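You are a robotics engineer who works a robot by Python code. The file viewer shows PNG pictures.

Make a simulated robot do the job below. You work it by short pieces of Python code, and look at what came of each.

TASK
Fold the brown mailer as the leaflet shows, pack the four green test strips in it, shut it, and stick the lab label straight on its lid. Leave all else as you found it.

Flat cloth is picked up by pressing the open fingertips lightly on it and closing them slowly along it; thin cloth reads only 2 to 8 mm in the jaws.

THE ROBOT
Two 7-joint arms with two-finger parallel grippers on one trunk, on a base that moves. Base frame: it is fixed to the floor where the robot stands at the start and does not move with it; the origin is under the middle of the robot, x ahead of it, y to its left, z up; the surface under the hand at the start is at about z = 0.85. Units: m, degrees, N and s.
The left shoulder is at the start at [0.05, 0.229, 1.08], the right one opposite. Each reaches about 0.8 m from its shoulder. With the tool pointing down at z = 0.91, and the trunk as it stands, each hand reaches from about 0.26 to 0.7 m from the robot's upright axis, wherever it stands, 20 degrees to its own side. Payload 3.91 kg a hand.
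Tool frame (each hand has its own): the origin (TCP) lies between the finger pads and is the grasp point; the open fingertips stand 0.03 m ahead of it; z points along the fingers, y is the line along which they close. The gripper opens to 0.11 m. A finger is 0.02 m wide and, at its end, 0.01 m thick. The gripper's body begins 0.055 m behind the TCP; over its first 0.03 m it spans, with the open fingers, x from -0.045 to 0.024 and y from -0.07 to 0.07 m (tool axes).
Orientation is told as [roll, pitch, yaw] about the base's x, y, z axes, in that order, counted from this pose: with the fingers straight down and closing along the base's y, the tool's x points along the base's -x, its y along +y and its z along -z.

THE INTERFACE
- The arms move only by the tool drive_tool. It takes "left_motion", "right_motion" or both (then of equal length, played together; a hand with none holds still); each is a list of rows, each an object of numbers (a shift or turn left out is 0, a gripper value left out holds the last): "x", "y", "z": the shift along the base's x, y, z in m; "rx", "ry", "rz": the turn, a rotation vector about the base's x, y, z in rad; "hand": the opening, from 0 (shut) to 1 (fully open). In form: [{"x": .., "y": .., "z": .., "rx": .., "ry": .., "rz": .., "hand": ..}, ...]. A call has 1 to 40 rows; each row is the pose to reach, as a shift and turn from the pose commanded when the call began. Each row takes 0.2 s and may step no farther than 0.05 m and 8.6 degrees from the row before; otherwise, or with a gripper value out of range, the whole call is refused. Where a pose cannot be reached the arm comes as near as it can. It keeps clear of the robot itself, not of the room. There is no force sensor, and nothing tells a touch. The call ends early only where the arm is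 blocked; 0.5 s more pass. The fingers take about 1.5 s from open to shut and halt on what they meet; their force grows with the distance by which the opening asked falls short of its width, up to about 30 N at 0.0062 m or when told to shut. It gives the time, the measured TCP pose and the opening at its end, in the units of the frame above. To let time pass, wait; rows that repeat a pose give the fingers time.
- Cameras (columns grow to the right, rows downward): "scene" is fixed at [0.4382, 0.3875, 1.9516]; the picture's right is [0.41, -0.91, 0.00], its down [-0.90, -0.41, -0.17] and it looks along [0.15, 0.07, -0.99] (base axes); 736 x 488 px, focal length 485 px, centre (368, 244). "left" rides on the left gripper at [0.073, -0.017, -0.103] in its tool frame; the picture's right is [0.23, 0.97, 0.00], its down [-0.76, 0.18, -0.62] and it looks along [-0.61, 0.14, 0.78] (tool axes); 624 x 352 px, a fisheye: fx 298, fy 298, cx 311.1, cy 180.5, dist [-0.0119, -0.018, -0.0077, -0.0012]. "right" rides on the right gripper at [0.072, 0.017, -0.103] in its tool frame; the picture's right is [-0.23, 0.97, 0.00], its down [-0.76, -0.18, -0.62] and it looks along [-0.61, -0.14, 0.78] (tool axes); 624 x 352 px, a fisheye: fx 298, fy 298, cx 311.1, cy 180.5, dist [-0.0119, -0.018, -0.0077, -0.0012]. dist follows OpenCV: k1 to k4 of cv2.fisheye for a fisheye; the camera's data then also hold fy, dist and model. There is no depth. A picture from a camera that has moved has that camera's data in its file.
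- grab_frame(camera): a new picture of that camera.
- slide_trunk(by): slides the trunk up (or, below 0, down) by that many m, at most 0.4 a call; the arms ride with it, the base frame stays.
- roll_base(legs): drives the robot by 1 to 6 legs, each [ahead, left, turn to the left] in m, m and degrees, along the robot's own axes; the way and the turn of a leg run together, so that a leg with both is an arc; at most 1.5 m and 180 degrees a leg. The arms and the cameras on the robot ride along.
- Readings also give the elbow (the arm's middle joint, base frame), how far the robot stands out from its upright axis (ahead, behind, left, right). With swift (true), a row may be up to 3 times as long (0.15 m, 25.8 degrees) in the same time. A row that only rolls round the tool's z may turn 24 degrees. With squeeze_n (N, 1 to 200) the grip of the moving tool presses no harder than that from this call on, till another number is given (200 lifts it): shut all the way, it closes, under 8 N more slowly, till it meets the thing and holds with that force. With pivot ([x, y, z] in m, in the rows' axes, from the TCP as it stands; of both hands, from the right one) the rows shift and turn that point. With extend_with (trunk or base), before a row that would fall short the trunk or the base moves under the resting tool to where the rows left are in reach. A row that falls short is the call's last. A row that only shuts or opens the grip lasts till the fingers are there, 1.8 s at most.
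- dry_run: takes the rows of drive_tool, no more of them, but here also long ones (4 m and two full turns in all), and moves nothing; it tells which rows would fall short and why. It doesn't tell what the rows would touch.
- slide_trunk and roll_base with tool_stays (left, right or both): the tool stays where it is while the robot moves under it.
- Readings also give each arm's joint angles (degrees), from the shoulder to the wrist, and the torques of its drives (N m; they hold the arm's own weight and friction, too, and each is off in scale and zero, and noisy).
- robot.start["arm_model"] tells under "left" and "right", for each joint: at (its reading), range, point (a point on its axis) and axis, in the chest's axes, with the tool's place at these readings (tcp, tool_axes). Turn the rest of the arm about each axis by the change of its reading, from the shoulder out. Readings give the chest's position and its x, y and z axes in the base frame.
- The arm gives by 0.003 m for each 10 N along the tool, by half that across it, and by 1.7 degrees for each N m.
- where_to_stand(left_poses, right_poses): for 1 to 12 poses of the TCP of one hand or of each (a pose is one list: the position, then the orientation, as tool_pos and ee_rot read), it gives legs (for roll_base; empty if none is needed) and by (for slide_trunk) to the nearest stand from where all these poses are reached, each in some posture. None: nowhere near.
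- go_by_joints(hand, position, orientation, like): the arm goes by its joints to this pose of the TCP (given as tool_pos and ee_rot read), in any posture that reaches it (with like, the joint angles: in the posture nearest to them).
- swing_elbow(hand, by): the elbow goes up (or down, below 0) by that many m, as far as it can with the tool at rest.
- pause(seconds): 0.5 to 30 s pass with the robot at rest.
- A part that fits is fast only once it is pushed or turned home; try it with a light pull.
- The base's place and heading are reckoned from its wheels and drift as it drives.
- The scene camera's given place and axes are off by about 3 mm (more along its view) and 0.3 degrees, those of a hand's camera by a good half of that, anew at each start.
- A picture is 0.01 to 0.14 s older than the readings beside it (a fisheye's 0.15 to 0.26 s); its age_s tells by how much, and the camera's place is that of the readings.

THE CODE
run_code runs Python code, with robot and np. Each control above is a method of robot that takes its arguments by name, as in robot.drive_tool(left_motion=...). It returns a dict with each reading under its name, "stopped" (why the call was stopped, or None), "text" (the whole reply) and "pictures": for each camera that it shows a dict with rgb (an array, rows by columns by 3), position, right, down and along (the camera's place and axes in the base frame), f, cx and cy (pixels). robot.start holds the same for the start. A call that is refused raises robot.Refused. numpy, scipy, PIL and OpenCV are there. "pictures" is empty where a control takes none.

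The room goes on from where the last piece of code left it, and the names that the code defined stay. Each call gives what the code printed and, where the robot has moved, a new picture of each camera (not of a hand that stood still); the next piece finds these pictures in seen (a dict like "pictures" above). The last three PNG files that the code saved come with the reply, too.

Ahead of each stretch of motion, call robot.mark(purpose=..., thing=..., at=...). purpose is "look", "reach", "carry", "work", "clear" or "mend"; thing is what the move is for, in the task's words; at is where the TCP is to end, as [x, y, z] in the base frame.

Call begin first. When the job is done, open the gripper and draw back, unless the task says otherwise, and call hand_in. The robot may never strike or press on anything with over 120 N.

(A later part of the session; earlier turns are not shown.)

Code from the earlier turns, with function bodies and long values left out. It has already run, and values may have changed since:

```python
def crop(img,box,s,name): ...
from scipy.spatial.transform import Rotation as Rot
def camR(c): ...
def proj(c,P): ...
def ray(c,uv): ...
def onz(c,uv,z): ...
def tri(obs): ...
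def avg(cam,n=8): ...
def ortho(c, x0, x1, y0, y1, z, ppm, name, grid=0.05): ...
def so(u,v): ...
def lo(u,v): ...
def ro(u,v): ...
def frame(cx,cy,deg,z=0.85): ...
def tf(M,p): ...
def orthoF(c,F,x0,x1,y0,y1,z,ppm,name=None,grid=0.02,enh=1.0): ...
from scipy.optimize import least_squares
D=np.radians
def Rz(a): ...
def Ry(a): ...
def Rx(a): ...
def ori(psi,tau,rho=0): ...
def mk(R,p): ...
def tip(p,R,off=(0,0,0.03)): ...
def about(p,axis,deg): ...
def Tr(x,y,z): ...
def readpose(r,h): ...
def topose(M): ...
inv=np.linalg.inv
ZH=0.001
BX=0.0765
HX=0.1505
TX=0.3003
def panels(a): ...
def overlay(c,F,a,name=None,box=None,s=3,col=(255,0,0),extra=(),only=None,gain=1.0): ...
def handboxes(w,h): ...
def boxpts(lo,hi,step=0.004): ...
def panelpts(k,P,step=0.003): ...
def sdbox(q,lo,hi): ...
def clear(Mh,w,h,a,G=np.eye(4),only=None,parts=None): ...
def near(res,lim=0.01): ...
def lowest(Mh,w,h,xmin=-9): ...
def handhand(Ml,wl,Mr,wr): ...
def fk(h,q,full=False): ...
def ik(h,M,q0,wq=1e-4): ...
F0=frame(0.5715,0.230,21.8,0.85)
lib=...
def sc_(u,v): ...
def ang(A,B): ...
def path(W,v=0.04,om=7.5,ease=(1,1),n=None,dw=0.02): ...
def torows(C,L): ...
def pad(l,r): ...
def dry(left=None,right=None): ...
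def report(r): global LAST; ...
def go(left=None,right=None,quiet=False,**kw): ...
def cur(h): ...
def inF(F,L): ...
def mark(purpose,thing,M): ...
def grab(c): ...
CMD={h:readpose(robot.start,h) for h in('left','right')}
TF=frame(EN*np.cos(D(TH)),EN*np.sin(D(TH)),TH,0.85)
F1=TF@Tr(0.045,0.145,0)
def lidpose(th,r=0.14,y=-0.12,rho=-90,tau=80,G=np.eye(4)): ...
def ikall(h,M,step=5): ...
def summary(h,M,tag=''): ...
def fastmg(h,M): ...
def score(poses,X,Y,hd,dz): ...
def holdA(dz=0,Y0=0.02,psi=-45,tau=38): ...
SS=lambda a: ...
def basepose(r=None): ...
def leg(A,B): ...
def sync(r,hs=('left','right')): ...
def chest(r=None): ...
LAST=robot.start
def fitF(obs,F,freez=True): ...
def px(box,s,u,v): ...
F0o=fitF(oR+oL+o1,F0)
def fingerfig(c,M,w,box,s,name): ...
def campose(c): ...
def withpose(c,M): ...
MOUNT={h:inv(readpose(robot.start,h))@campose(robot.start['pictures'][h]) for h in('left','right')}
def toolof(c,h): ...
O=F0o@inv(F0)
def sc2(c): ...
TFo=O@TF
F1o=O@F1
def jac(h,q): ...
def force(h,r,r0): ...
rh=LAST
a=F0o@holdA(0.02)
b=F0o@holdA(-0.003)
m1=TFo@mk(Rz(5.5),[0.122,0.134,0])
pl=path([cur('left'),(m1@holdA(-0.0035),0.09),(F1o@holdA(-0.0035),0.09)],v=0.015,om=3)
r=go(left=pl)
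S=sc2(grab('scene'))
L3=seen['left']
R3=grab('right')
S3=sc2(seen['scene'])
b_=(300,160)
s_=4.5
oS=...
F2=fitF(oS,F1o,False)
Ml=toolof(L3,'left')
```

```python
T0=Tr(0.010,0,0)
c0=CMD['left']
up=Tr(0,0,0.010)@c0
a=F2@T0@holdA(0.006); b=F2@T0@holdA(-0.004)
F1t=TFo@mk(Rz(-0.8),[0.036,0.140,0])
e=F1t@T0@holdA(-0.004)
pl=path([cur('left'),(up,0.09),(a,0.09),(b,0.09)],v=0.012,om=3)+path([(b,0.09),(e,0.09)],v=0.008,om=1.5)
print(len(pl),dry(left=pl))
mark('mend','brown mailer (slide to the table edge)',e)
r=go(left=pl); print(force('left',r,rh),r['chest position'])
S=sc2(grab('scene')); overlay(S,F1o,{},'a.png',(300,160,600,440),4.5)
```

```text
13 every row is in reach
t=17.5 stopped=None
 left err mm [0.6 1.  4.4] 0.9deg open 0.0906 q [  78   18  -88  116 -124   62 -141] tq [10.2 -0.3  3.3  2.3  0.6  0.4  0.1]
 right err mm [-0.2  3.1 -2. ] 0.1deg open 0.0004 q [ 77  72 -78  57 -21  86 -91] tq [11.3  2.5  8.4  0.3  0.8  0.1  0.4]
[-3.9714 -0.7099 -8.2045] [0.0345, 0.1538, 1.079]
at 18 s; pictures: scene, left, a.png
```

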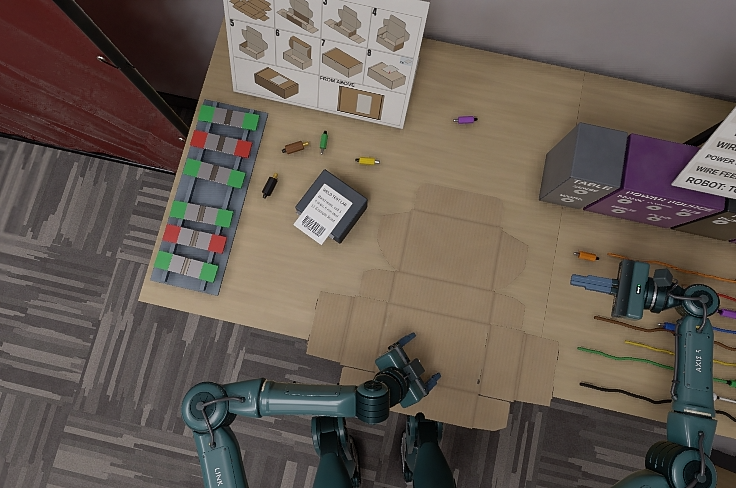

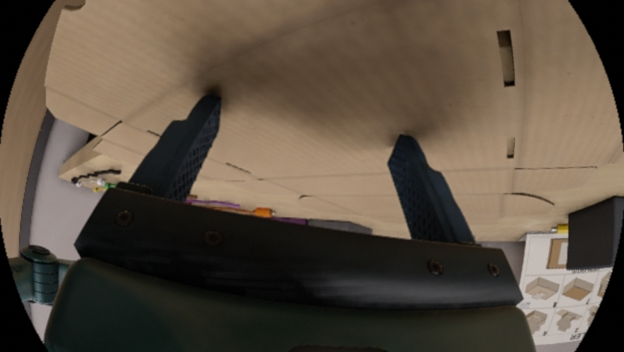

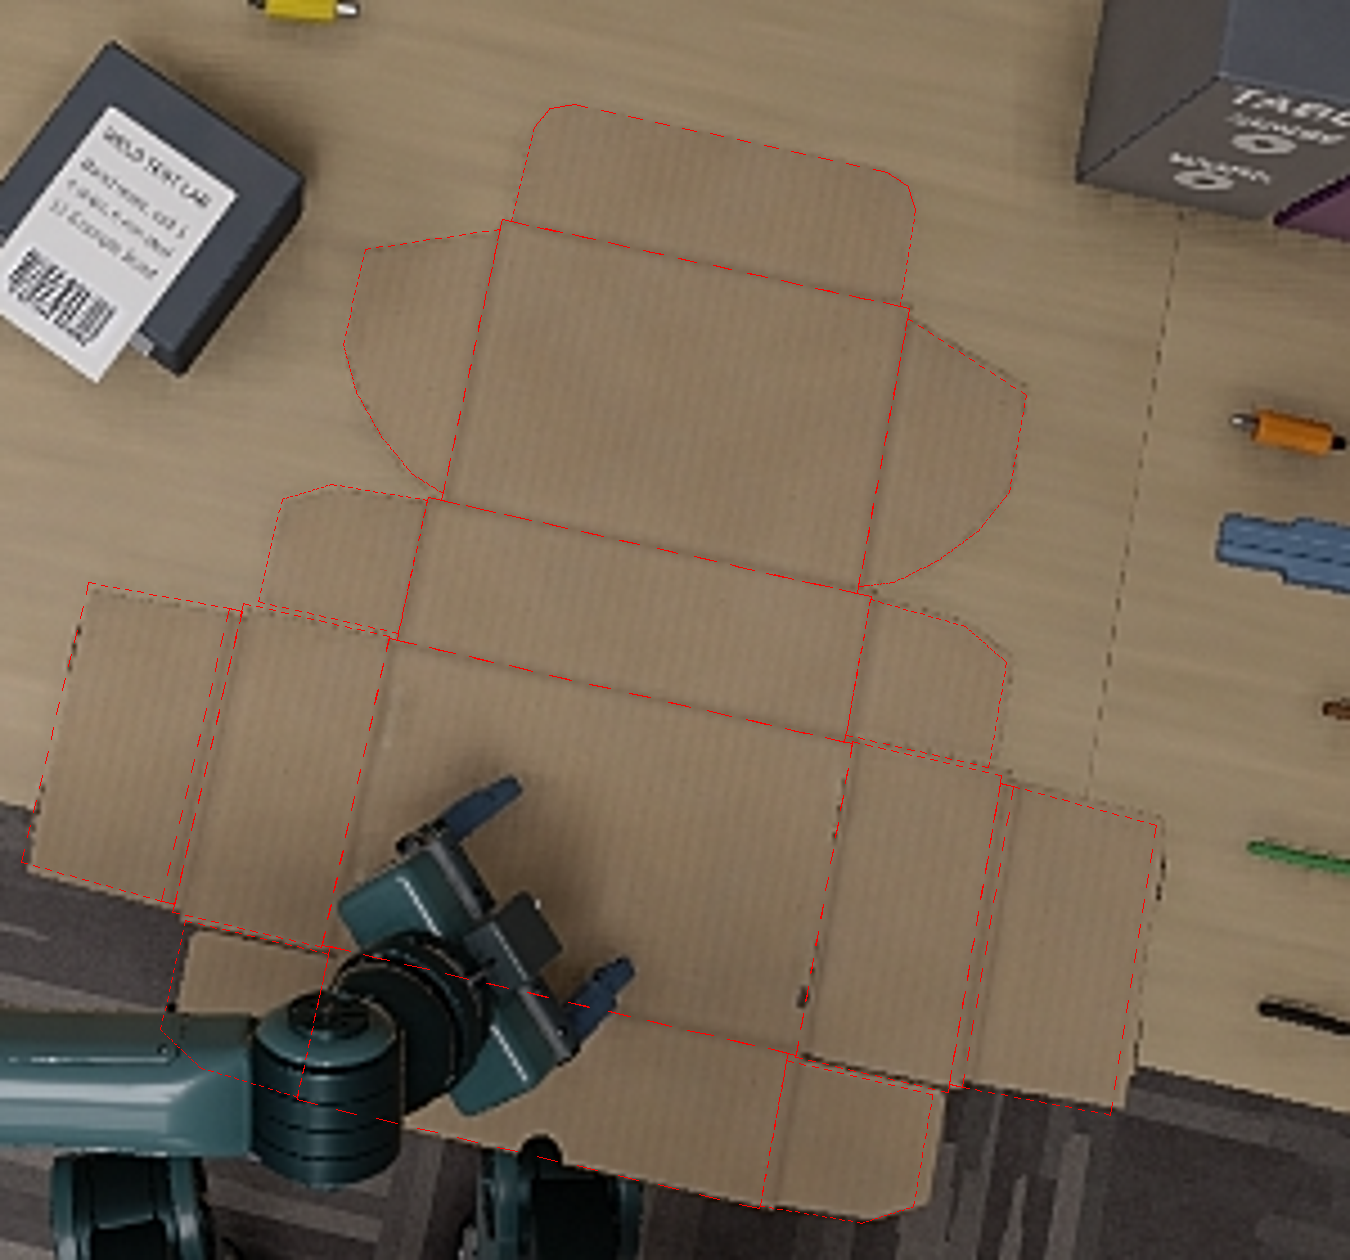

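```python
L4=seen['left']; R4=grab('right'); S4=sc2(seen['scene'])
oS=[(S4,[X,Y,0.0015],px(b_,s_,u,v)) for X,Y,u,v in[(0.0775,0.116,397,637),(0.0775,-0.116,853,738),(-0.0775,-0.116,803,1054),(0.151,0.107,444,497),(0.151,-0.107,864,590),(0.3003,-0.107,909,305),(0.3003,0.107,501,219),(0.0705,0.2715,90,587),(-0.0705,0.2715,29,868),(0.0705,-0.2715,1163,818),(-0.0705,-0.2715,1122,1111)]]
F3=fitF(oS,F1o,False); print(inv(TFo)@F3)
overlay(R4,F3,{},'b.png',(60,0,500,260),3.5,extra=[(tf(TFo,[0,-0.3,0]),tf(TFo,[0,0.8,0]))])
overlay(L4,F3,{},'a.png',(40,0,624,240),2.7,extra=[(tf(TFo,[0,-0.6,0]),tf(TFo,[0,-0.1,0]))])
Ml=toolof(L4,'left'); print([tf(inv(F3)@Ml,[0.01,s*0.049,0.03]) for s in(1,-1)])
```

```text
d [ 0.0011 -0.0031  0.6266  0.    ] res [0.5 0.4 0.5 0.7 0.6 0.3 0.3 0.6 0.3 0.1 0.7]
[[ 0.9999 -0.0109  0.      0.0461]
 [ 0.0109  0.9999  0.      0.1419]
 [ 0.      0.      1.      0.    ]
 [ 0.      0.      0.      1.    ]]
[array([0.0103, 0.0532, 0.0018]), array([-0.0604, -0.0148,  0.0017])]
at 18 s; pictures: b.png, a.png
```

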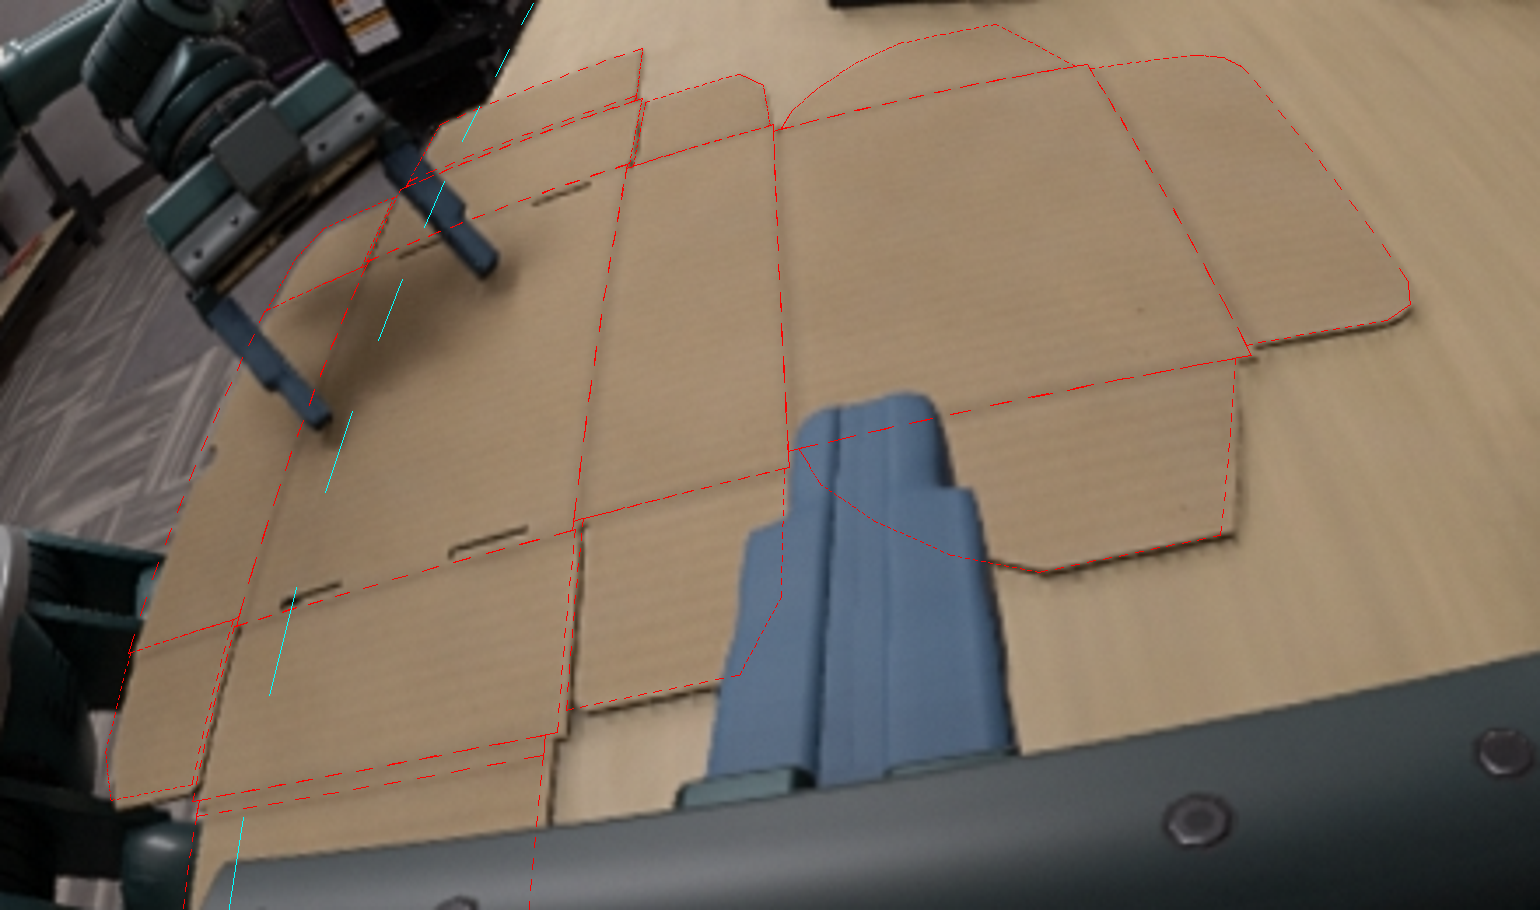

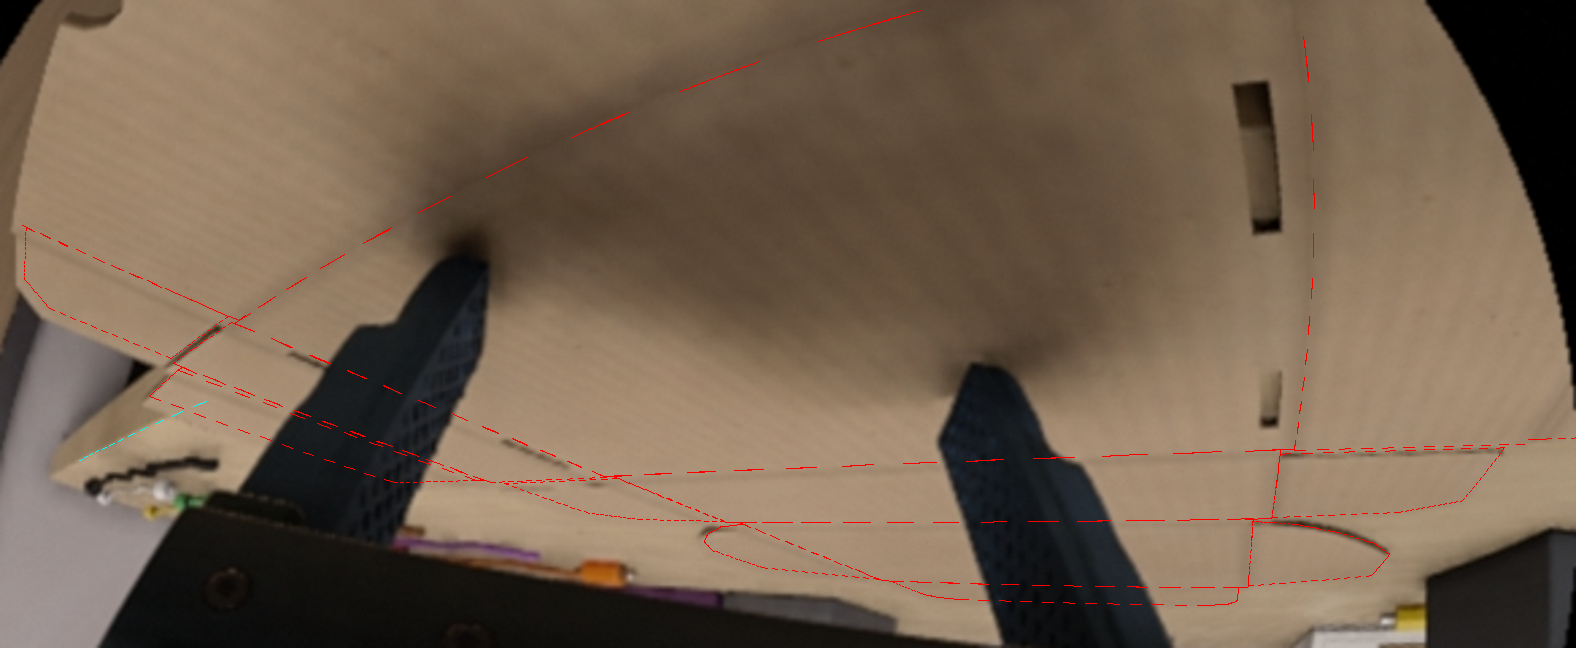

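```python
holdC=CMD['left'].copy()
def see(a): return about(tf(TFo,[0,0,0]),-TFo[:3,1],a)
pl=path([(see(a)@holdC,0.09) for a in(0,6,12,17)],v=0.02,om=2.2)
side=F3@tip([0.205,-0.205,0.036],ori(90,70,180))
pr=path([cur('right'),(side,0)],n=len(pl))
print(len(pl),dry(pl,pr),lowest(inv(F3)@side,0,'right'))
mark('work','brown mailer (tip it to lift the lid)',pl[-1][0])
r=go(pl,pr); print(force('left',r,rh))
```

```text
9 every row is in reach {'fp': np.float64(0.02660307379214093), 'rp': np.float64(0.037634086187753435), 'fm': np.float64(0.026603073792140934), 'rm': np.float64(0.037634086187753435), 'body': np.float64(0.02278554424731598), 'body2': np.float64(0.028347685443156495), 'cam': np.float64(0.10993165892658706), 'wrist': np.float64(0.04202849117618324)}
t=19.8 stopped=None
 left err mm [-0.2  0.5  4.5] 0.7deg open 0.0902 q [  74   20  -92  125 -150   62 -134] tq [10.  -0.1  3.1  1.6  0.2  0.1 -0.2]
 right err mm [ 0.6 -0.3 -1.9] 0.2deg open 0.0004 q [  68   64  -78   49  -21   84 -101] tq [12.7  4.2  7.6  0.5  0.7  0.2  0.4]
[-2.5831 -1.0672 -9.0588]
at 20 s; pictures: scene, right, left
```

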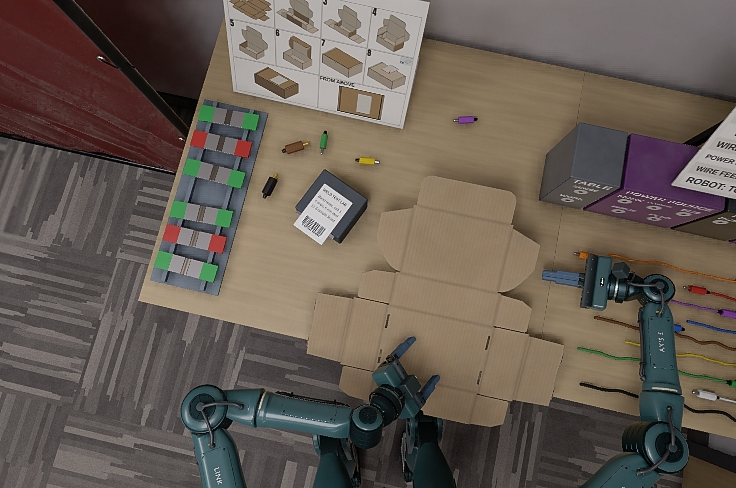

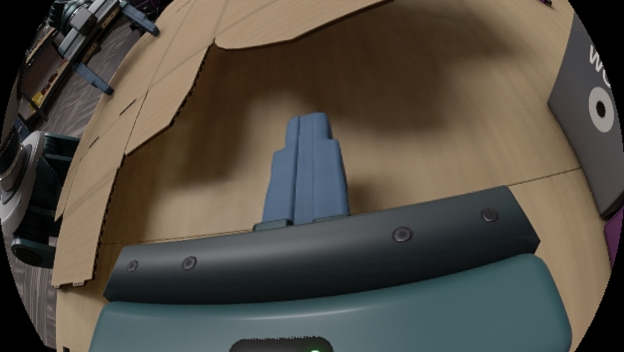

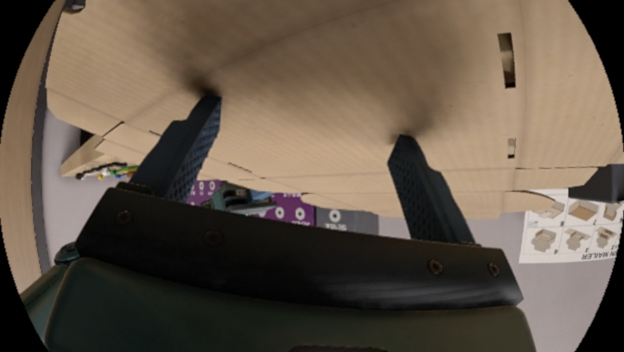

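```python
R5=seen['right']; L5=seen['left']; S5=sc2(seen['scene'])
Fs=see(17)@F3
overlay(R5,Fs,{'B':-3,'H':-1},'a.png',(30,0,450,300),3.5)
overlay(S5,Fs,{'B':-3,'H':-1},'b.png',(300,160,620,440),4.3)
```

```text
at 20 s; pictures: a.png, b.png
```

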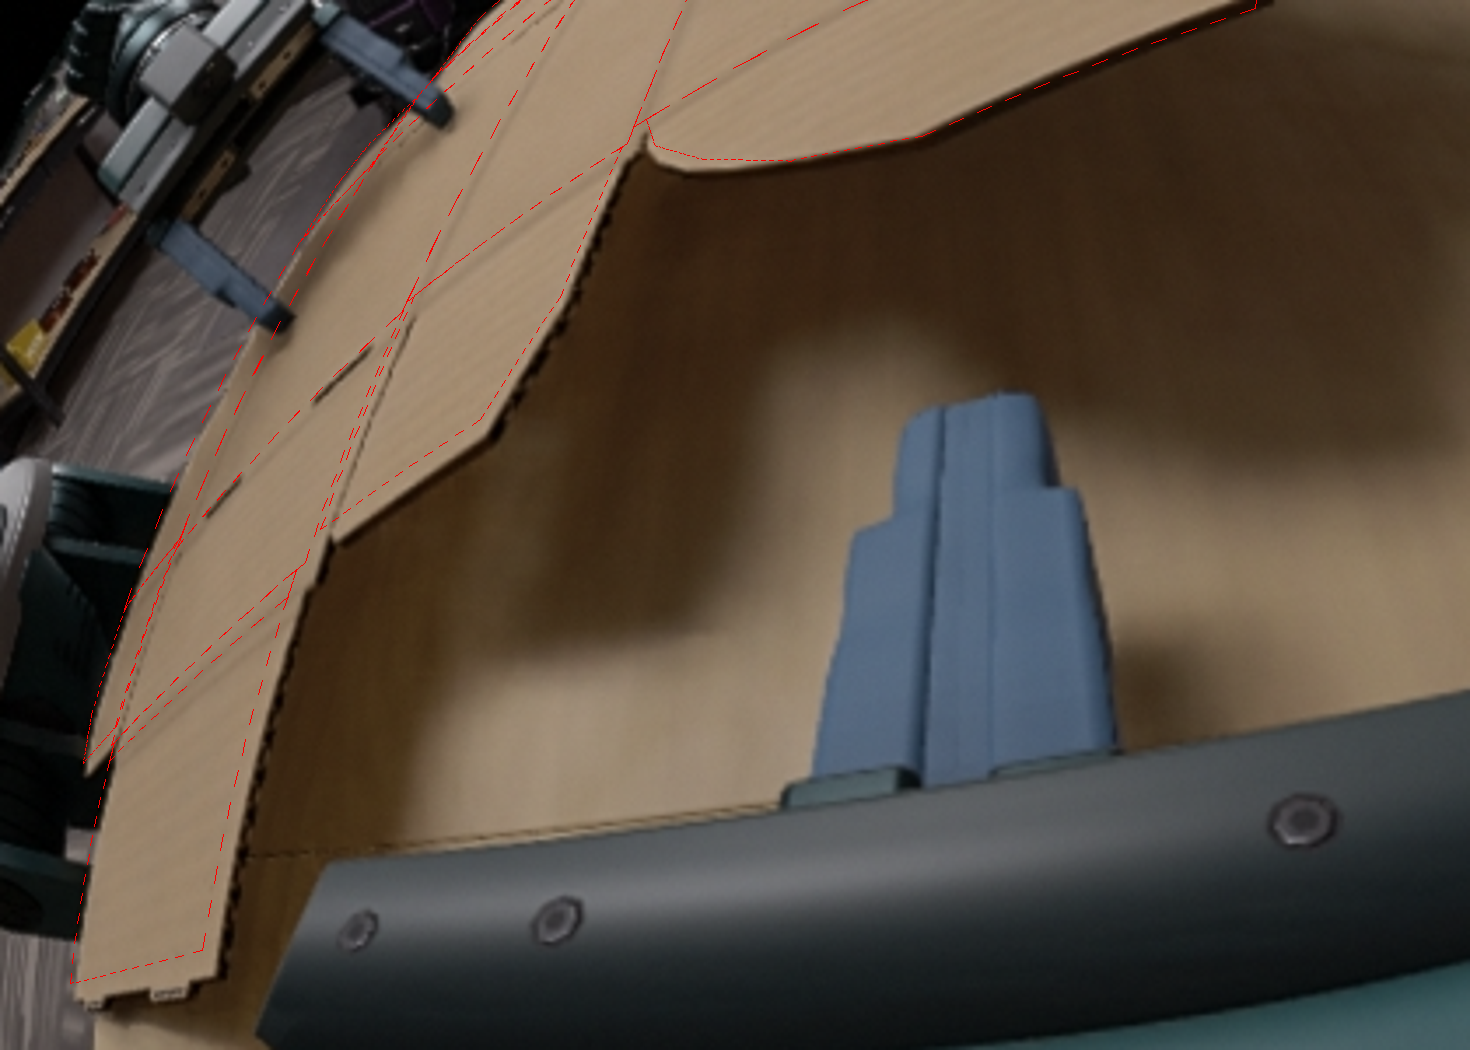

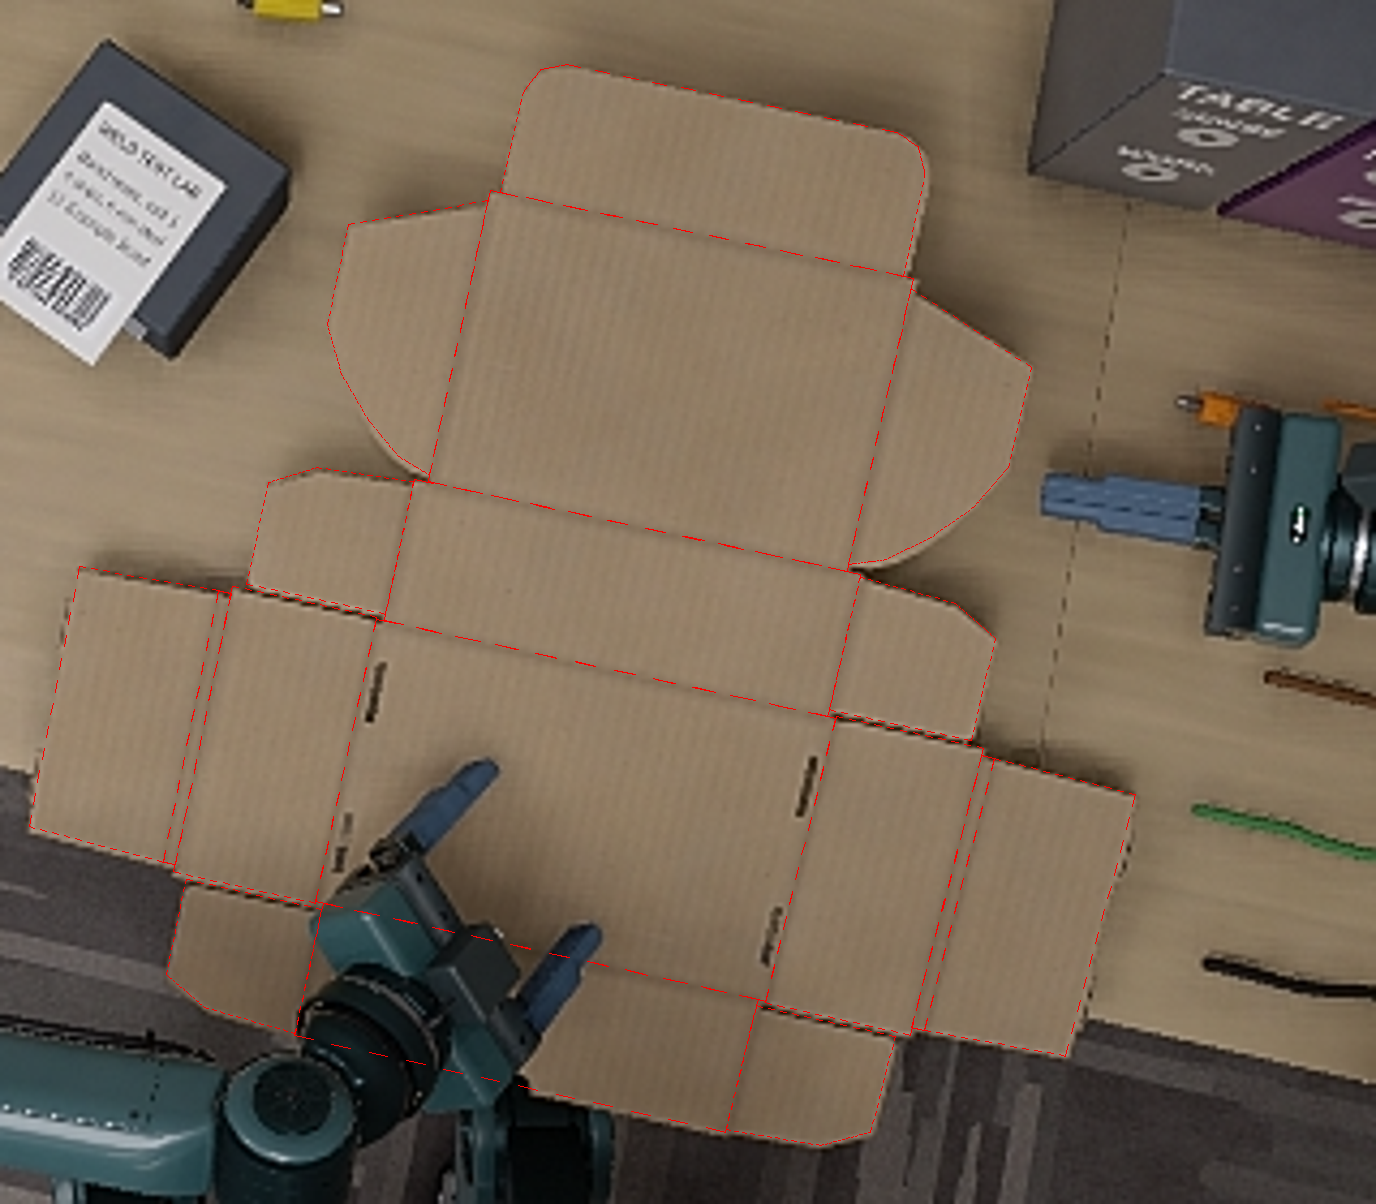

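```python
def touch(M,w,h,a,only,n,gap=0.0,parts=('fp','fm')):
    """slide M along n (towards the panel) till the finger tips just touch"""
    n=np.asarray(n,float); M=Tr(*(-0.012*n))@M
    for _ in range(12):
        d=min(clear(M,w,h,a,only=only,parts=parts).values())-gap
        if abs(d)<1e-4: break
        M=Tr(*(d*n))@M
    return M
def lidp(th):
    G=about([BX,0,ZH],[0,-1,0],th)
    tau=np.interp(th,[20,60,100],[82,84,80]); psi=np.interp(th,[20,60,100],[90,92,92])
    M=tip(tf(G,[BX+0.142,-0.108,-0.012]),ori(psi,tau,180))
    return touch(M,0,'right',{'B':th},['lid','dR'],G[:3,2],parts=('fp','fm'))
Lrel=inv(F3)@holdC
for th in(22,40,60,80,95,105,115,125):
    M=lidp(th); print(th,M[:3,3],near(clear(M,0,'right',{'B':th}),0.012),round(min(lowest(M,0,'right').values()),3),near(clear(Lrel,0.09,'left',{'B':th},only=['lid','back','tuck','dL']),0.03),handhand(Lrel,0.09,M,0))
ins=tip([0.208,-0.112,0.044],ori(90,81,180)); print(near(clear(ins,0,'right',{'B':-2},G=inv(F3)@see(17)@F3),0.02),lowest(ins,0,'right'))
```

```text
22 [ 0.2149 -0.1377  0.0417] {'rm/dR': -5.7, 'rp/dR': -1.3, 'fm/dR': 0.1, 'fp/dR': 3.6, 'fm/lid': 4.0, 'fp/lid': 7.7} 0.004 {} (0.24, 'fp/fm')
40 [ 0.1972 -0.1378  0.0823] {'rm/dR': -5.4, 'fm/dR': 0.1, 'fm/lid': 2.7, 'rp/dR': 2.9, 'fp/dR': 6.5, 'fp/lid': 9.1} 0.043 {} (0.2332, 'fp/fm')
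60 [ 0.1619 -0.1378  0.1194] {'rm/dR': -4.8, 'fm/dR': 0.1, 'fm/lid': 0.8, 'rp/dR': 7.4, 'fp/dR': 8.7, 'fp/lid': 9.4} 0.079 {} (0.2225, 'fp/fm')
80 [ 0.1146 -0.1377  0.1428] {'rm/dR': -5.0, 'fm/lid': 0.0, 'fm/dR': 0.1, 'fp/lid': 9.8, 'fp/dR': 9.8, 'rp/dR': 10.0} 0.105 {} (0.1955, 'body/fm')
95 [ 0.0768 -0.1376  0.1484] {'rm/dR': -3.8, 'fm/dR': 0.1, 'fm/lid': 1.1, 'fp/dR': 9.9, 'fp/lid': 10.2, 'rp/dR': 11.6} 0.113 {} (0.1709, 'body/fm')
105 [ 0.0533 -0.1375  0.1467] {'rm/dR': -2.6, 'fm/dR': 0.0, 'fm/lid': 2.0, 'fp/dR': 9.6, 'fp/lid': 9.9} 0.112 {} (0.1547, 'body/fm')
115 [ 0.0304 -0.1375  0.1409] {'rm/dR': -0.9, 'fm/dR': 0.0, 'fm/lid': 2.2, 'fp/dR': 9.2, 'fp/lid': 9.4} 0.106 {'body2/lid': 9.1, 'body2/dL': 11.7, 'body/lid': 12.6, 'body/dL': 24.2, 'wrist/lid': 25.5, 'wrist/dL': 27.5, 'wrist/tuck': 28.0} (0.138, 'body/fm')
125 [ 0.0079 -0.1375  0.1308] {'rm/dR': -1.0, 'fm/dR': 0.1, 'fm/lid': 2.1, 'fp/dR': 7.9, 'fp/lid': 8.3, 'rp/dR': 11.8} 0.096 {'body2/lid': -13.1, 'wrist/lid': -8.2, 'body/lid': -6.9, 'body2/dL': -6.9, 'wrist/tuck': -6.5, 'wrist/dL': -4.8, 'body/dL': 9.8, 'rp/lid': 25.0, 'body2/tuck': 26.2, 'rp/back': 29.2} (0.1211, 'body/fm')
{'rm/dR': 5.2, 'rp/dR': 8.0, 'fm/dR': 10.6, 'fp/dR': 13.2, 'body/eBR': 15.6, 'fm/lid': 16.1, 'body/dR': 18.3, 'fp/lid': 18.7} {'fp': np.float64(0.03412311659404862), 'rp': np.float64(0.03861063452986156), 'fm': np.float64(0.03412311659404862), 'rm': np.float64(0.03861063452986156), 'body': np.float64(0.012850954201638419), 'body2': np.float64(0.01260554644986965), 'cam': np.float64(0.09734122772565752), 'wrist': np.float64(0.018862925051478886)}
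at 20 s; pictures: none, as the robot has not moved
```

```python
holdD=Tr(0,0,-0.0012)@holdC
pr1=path([cur('right'),(F3@tip([0.207,-0.16,0.041],ori(90,77,180)),0),(F3@ins,0)],v=0.025,ease=(1,0))
ths=[24,27,31,36,42,49,56,63,70,77,84,90,95,99,102.5,105]
pr2=[(F3@lidp(t),0) for t in ths]
pl=[cur('left')]*len(pr1)+[(see(a)@(Tr(0,0,-0.0012*(1-a/17))@holdC),0.09) for a in(15,11.5,8,4.5,1.5,0)]
print(len(pr1),dry(pl,pr1+pr2))
mark('work','brown mailer (raise the back wall)',pr2[-1][0])
r=go(pl,pr1+pr2); print(force('left',r,rh))
S=sc2(grab('scene')); overlay(S,F3,{'B':105},'a.png',(300,200,620,460),4.3)
```

```text
5 every row is in reach
t=24.2 stopped=None
 left err mm [ 0.3 -0.1  4.8] 0.5deg open 0.0907 q [  79   18  -89  116 -124   62 -141] tq [9.2 0.1 2.9 0.6 0.2 0.2 0.1]
 right err mm [ 1.1  0.8 -0.5] 0.2deg open 0.0004 q [ 64  89 -73 107  -9  55 -93] tq [7.2 4.1 9.2 1.4 0.8 0.4 0.4]
[  1.3862  -1.8831 -12.4696]
at 24 s; pictures: scene, right, left, a.png
```

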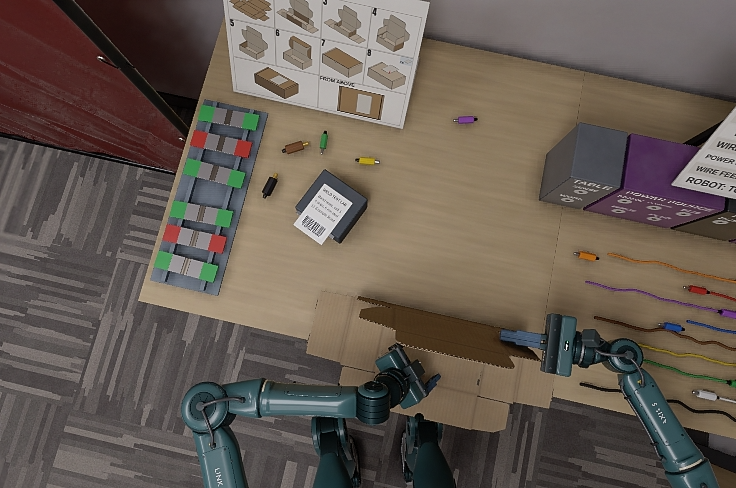

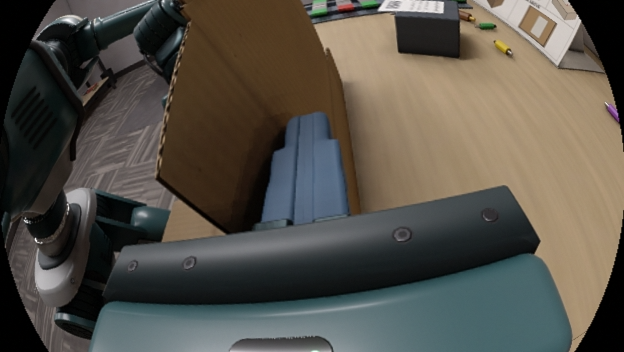

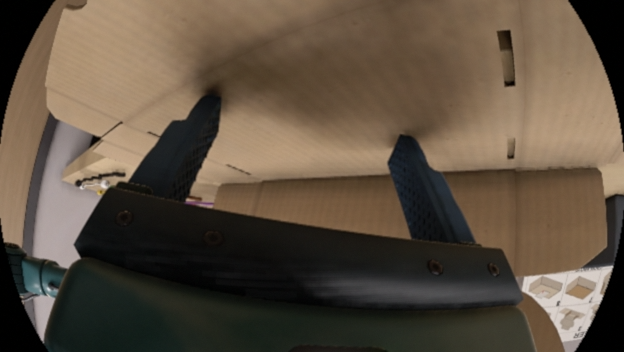

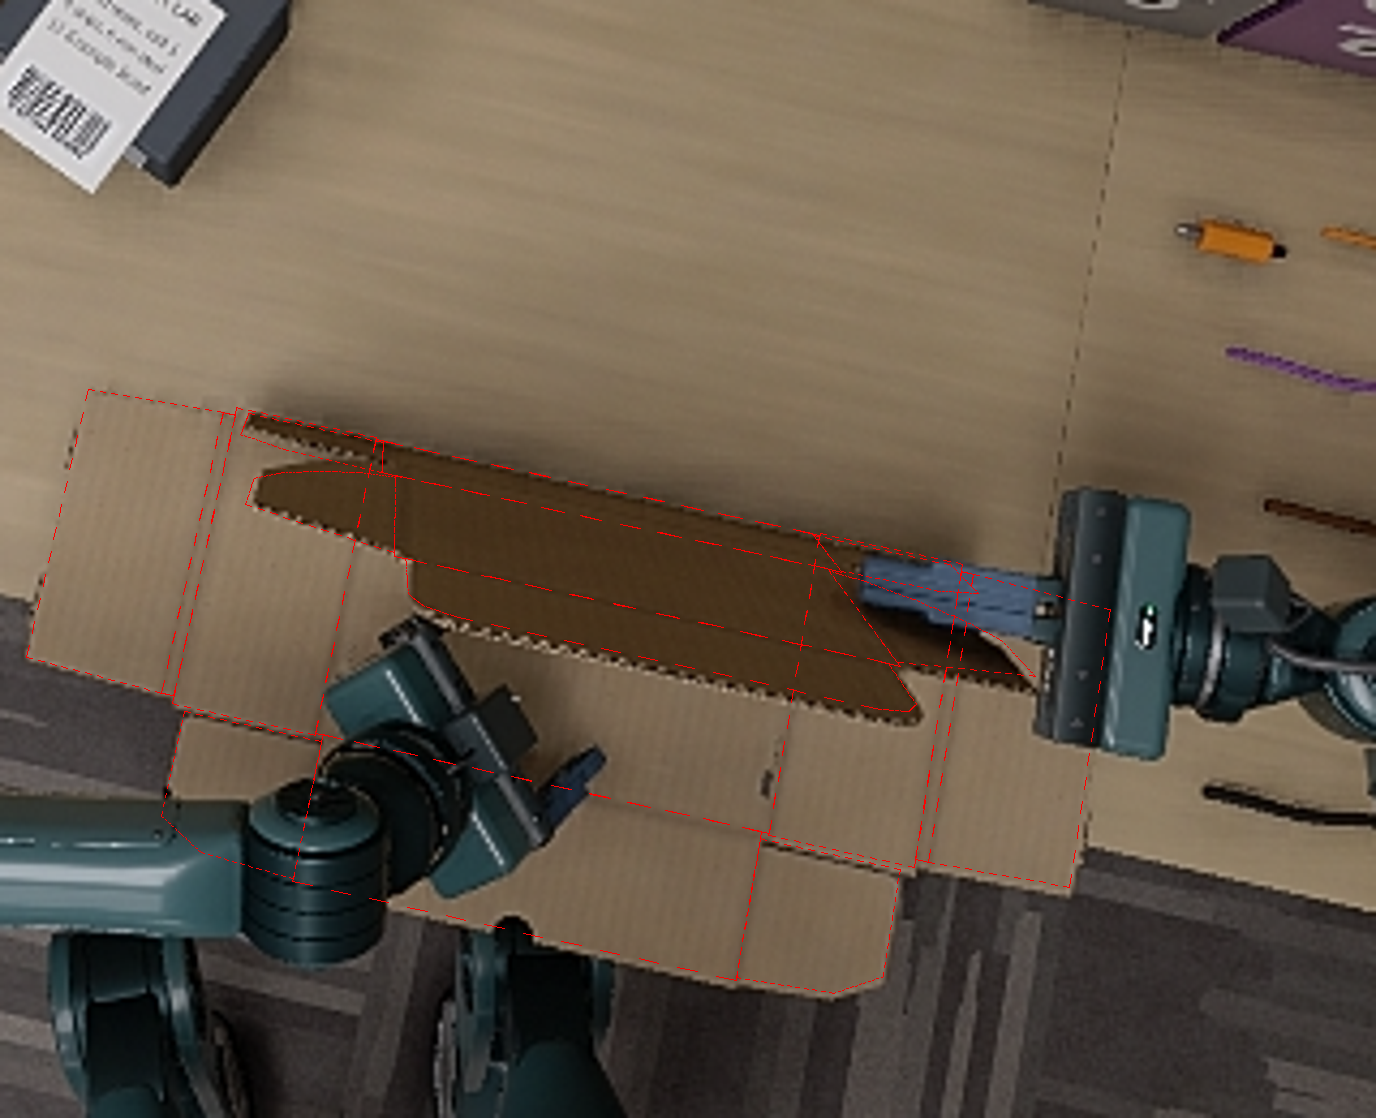

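```python
pr=[(F3@lidp(t),0) for t in(101,94,86,78,72)]
print(dry(right=pr))
mark('clear','brown mailer (back wall)',pr[-1][0])
r=go(right=pr)
S=sc2(grab('scene')); overlay(S,F3,{'B':85},'a.png',(300,200,620,460),4.3)
```

```text
every row is in reach
t=25.6 stopped=None
 left err mm [ 0.4 -0.   4.6] 0.4deg open 0.0907 q [  78   18  -88  116 -124   62 -142] tq [ 9.4 -0.3  2.8  0.8  0.   0.4  0. ]
 right err mm [ 1.5  0.1 -0.1] 0.5deg open 0.0004 q [ 67  75 -73  85 -11  64 -93] tq [10.6  4.4  9.8  1.4  0.8  0.2  0.4]
at 26 s; pictures: scene, right, a.png
```

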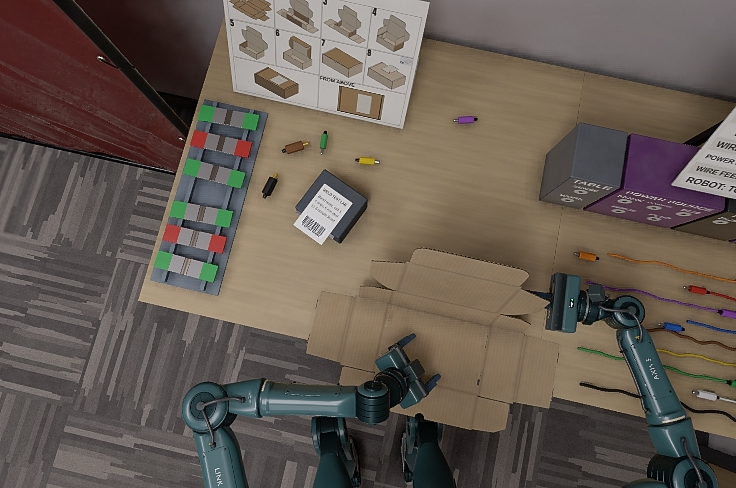

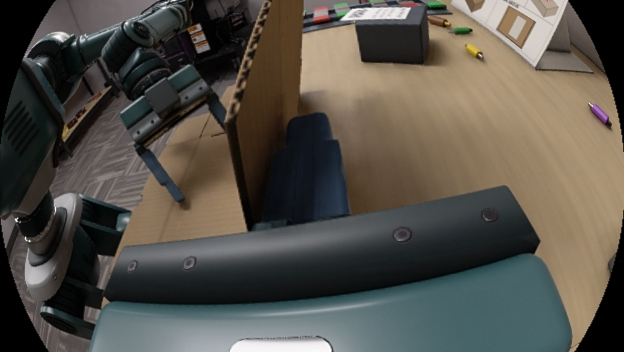

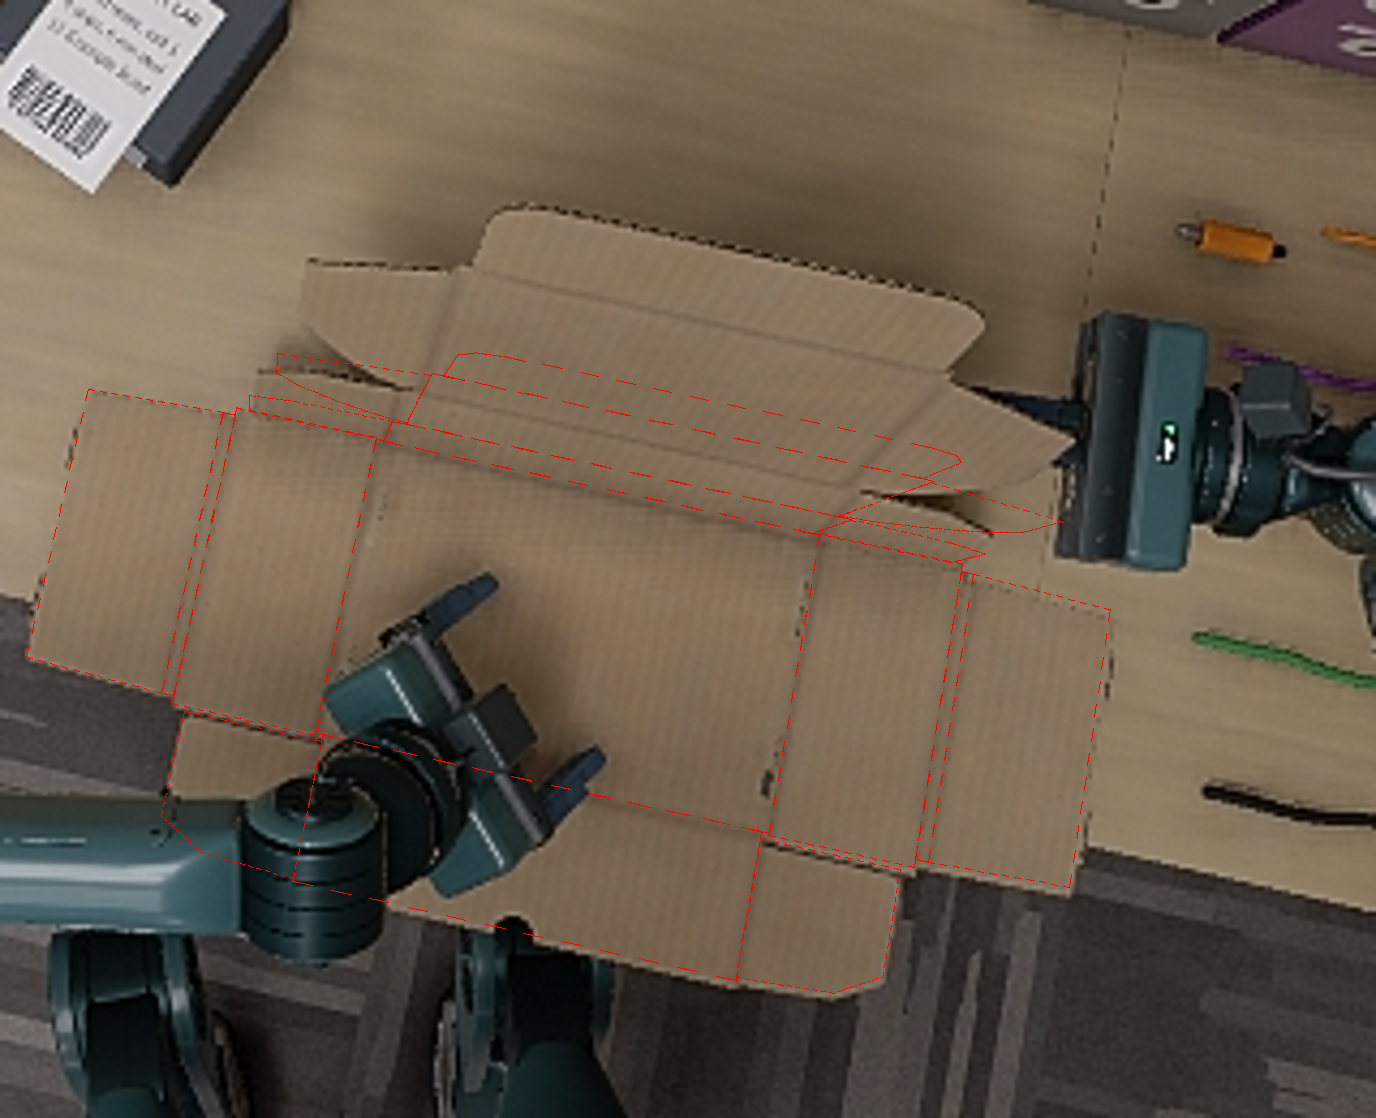

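```python
def fitA(obs,F,a,keys,pose=False,prior=None):
    """obs: (cam,panel,(X,Y),uv)"""
    n=len(keys)
    def un(p):
        b=dict(a); b.update({k:v for k,v in zip(keys,p)})
        return b,(F@mk(Rz(p[n+2]),[p[n]/1000,p[n+1]/1000,0]) if pose else F)
    p0=np.array([a.get(k,0.) for k in keys]+([0,0,0] if pose else []),float)
    def f(p):
        b,Fm=un(p); Pn=panels(b)
        return np.concatenate([proj(c,tf(Fm@Pn[k][0],[X[0],X[1],ZH]))-np.array(uv) for c,k,X,uv in obs]+[(p-p0)*0.01])
    s=least_squares(f,p0,loss='soft_l1'); b,Fm=un(s.x)
    print({k:round(float(b[k]),1) for k in keys},s.x[n:],'res',np.round(np.linalg.norm(f(s.x)[:2*len(obs)].reshape(-1,2),axis=1),1)); return b,Fm
S6=sc2(seen['scene']); R6=seen['right']
q=lambda u,v:px((300,200),4.3,u,v)
ob=[(S6,'dL',(0.269,0.173),q(307,259)),(S6,'dR',(0.269,-0.173),q(1075,440)),(S6,'lid',(TX,0.107),q(462,266)),(S6,'lid',(TX,-0.107),q(956,376)),(S6,'tuck',(0.369,0.083),q(520,205)),(S6,'tuck',(0.369,-0.083),q(950,295)),(S6,'eBL',(0.133,0.186),q(258,371)),(S6,'eBR',(0.133,-0.186),q(992,534)),(S6,'lid',(HX,0.107),q(412,389)),(S6,'lid',(HX,-0.107),q(858,491))]
a6,_=fitA(ob,F3,{'B':72},['B','H','DR'])
print(near(clear(inv(F3)@toolof(R6,'right'),0,'right',a6)))
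overlay(R6,F3,a6,'a.png',(100,0,420,260),4,gain=2)
```

```text
{'B': 72.5, 'H': -0.0, 'DR': 4.4} [] res [2.6 1.2 2.1 2.6 3.4 1.1 0.9 1.3 0.9 4.1]
{'rm/dR': 1.0, 'fm/dR': 4.3, 'fm/lid': 5.1}
at 26 s; pictures: a.png
```

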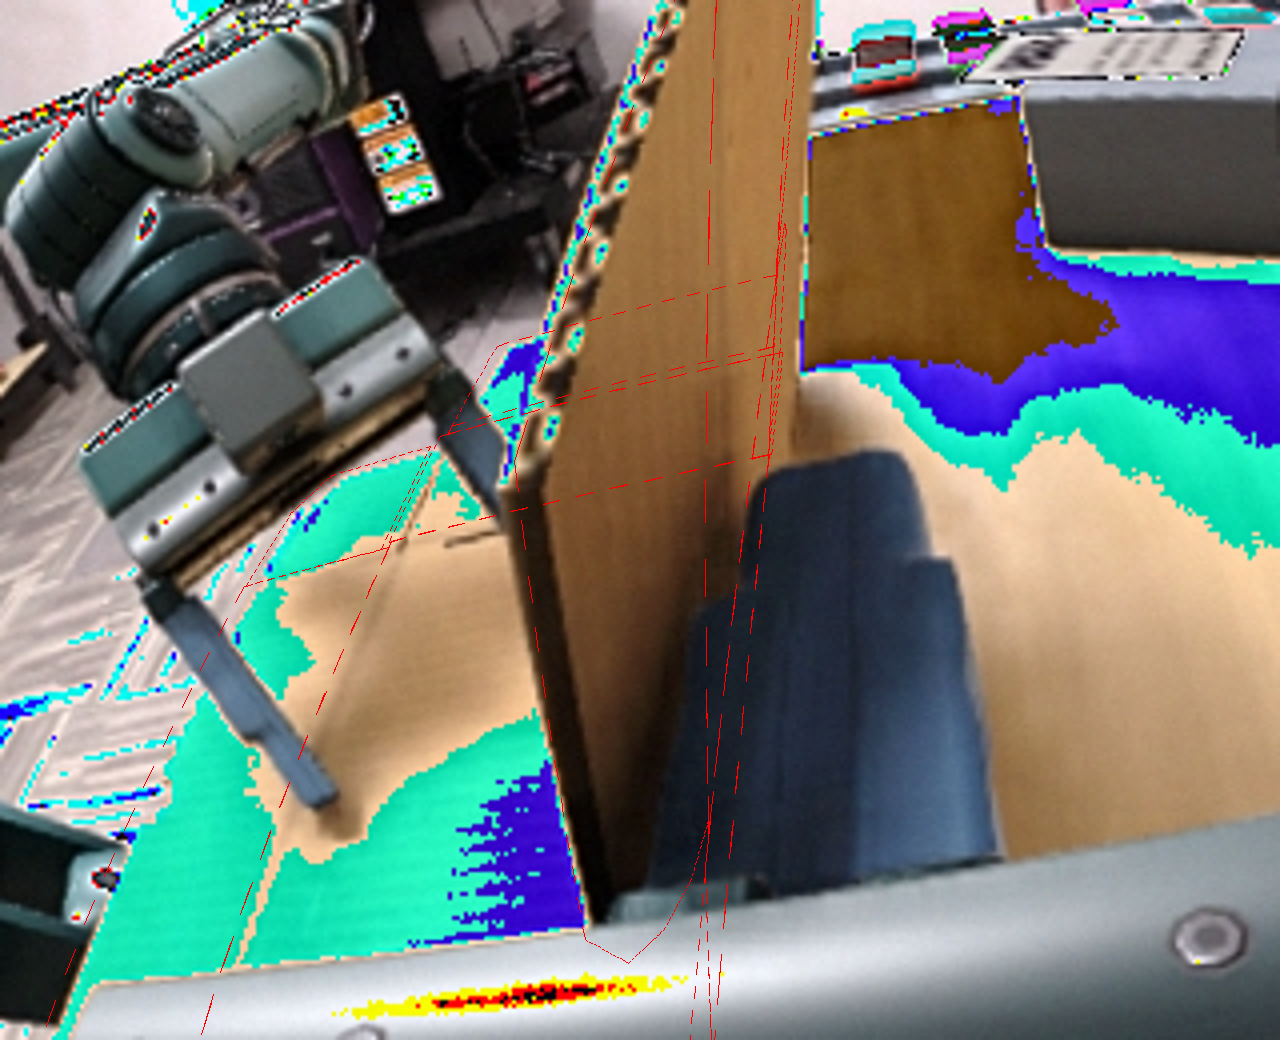

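```python
lib=lib.replace("rgb=np.clip(rgb*gain,0,255)","rgb=np.clip(rgb*float(gain),0,255)"); exec(lib); open('lib.py','w').write(lib)
pr=[(F3@lidp(t),0) for t in(68,61,54,49,46)]
print(dry(right=pr))
mark('clear','brown mailer (back wall)',pr[-1][0])
r=go(right=pr)
S=sc2(grab('scene')); overlay(S,F3,{'B':55},'a.png',(300,200,620,460),4.3)
```

```text
every row is in reach
t=26.9 stopped=None
 left err mm [ 0.4 -0.   4.6] 0.5deg open 0.0907 q [  78   18  -88  116 -124   62 -142] tq [ 9.8 -0.3  2.8  0.8  0.   0.5  0.1]
 right err mm [-0.1  1.3 -1.3] 0.2deg open 0.0004 q [ 67  64 -77  67  -9  70 -99] tq [12.2  4.1  9.2  1.4  0.8  0.2  0.4]
at 27 s; pictures: scene, right, a.png
```

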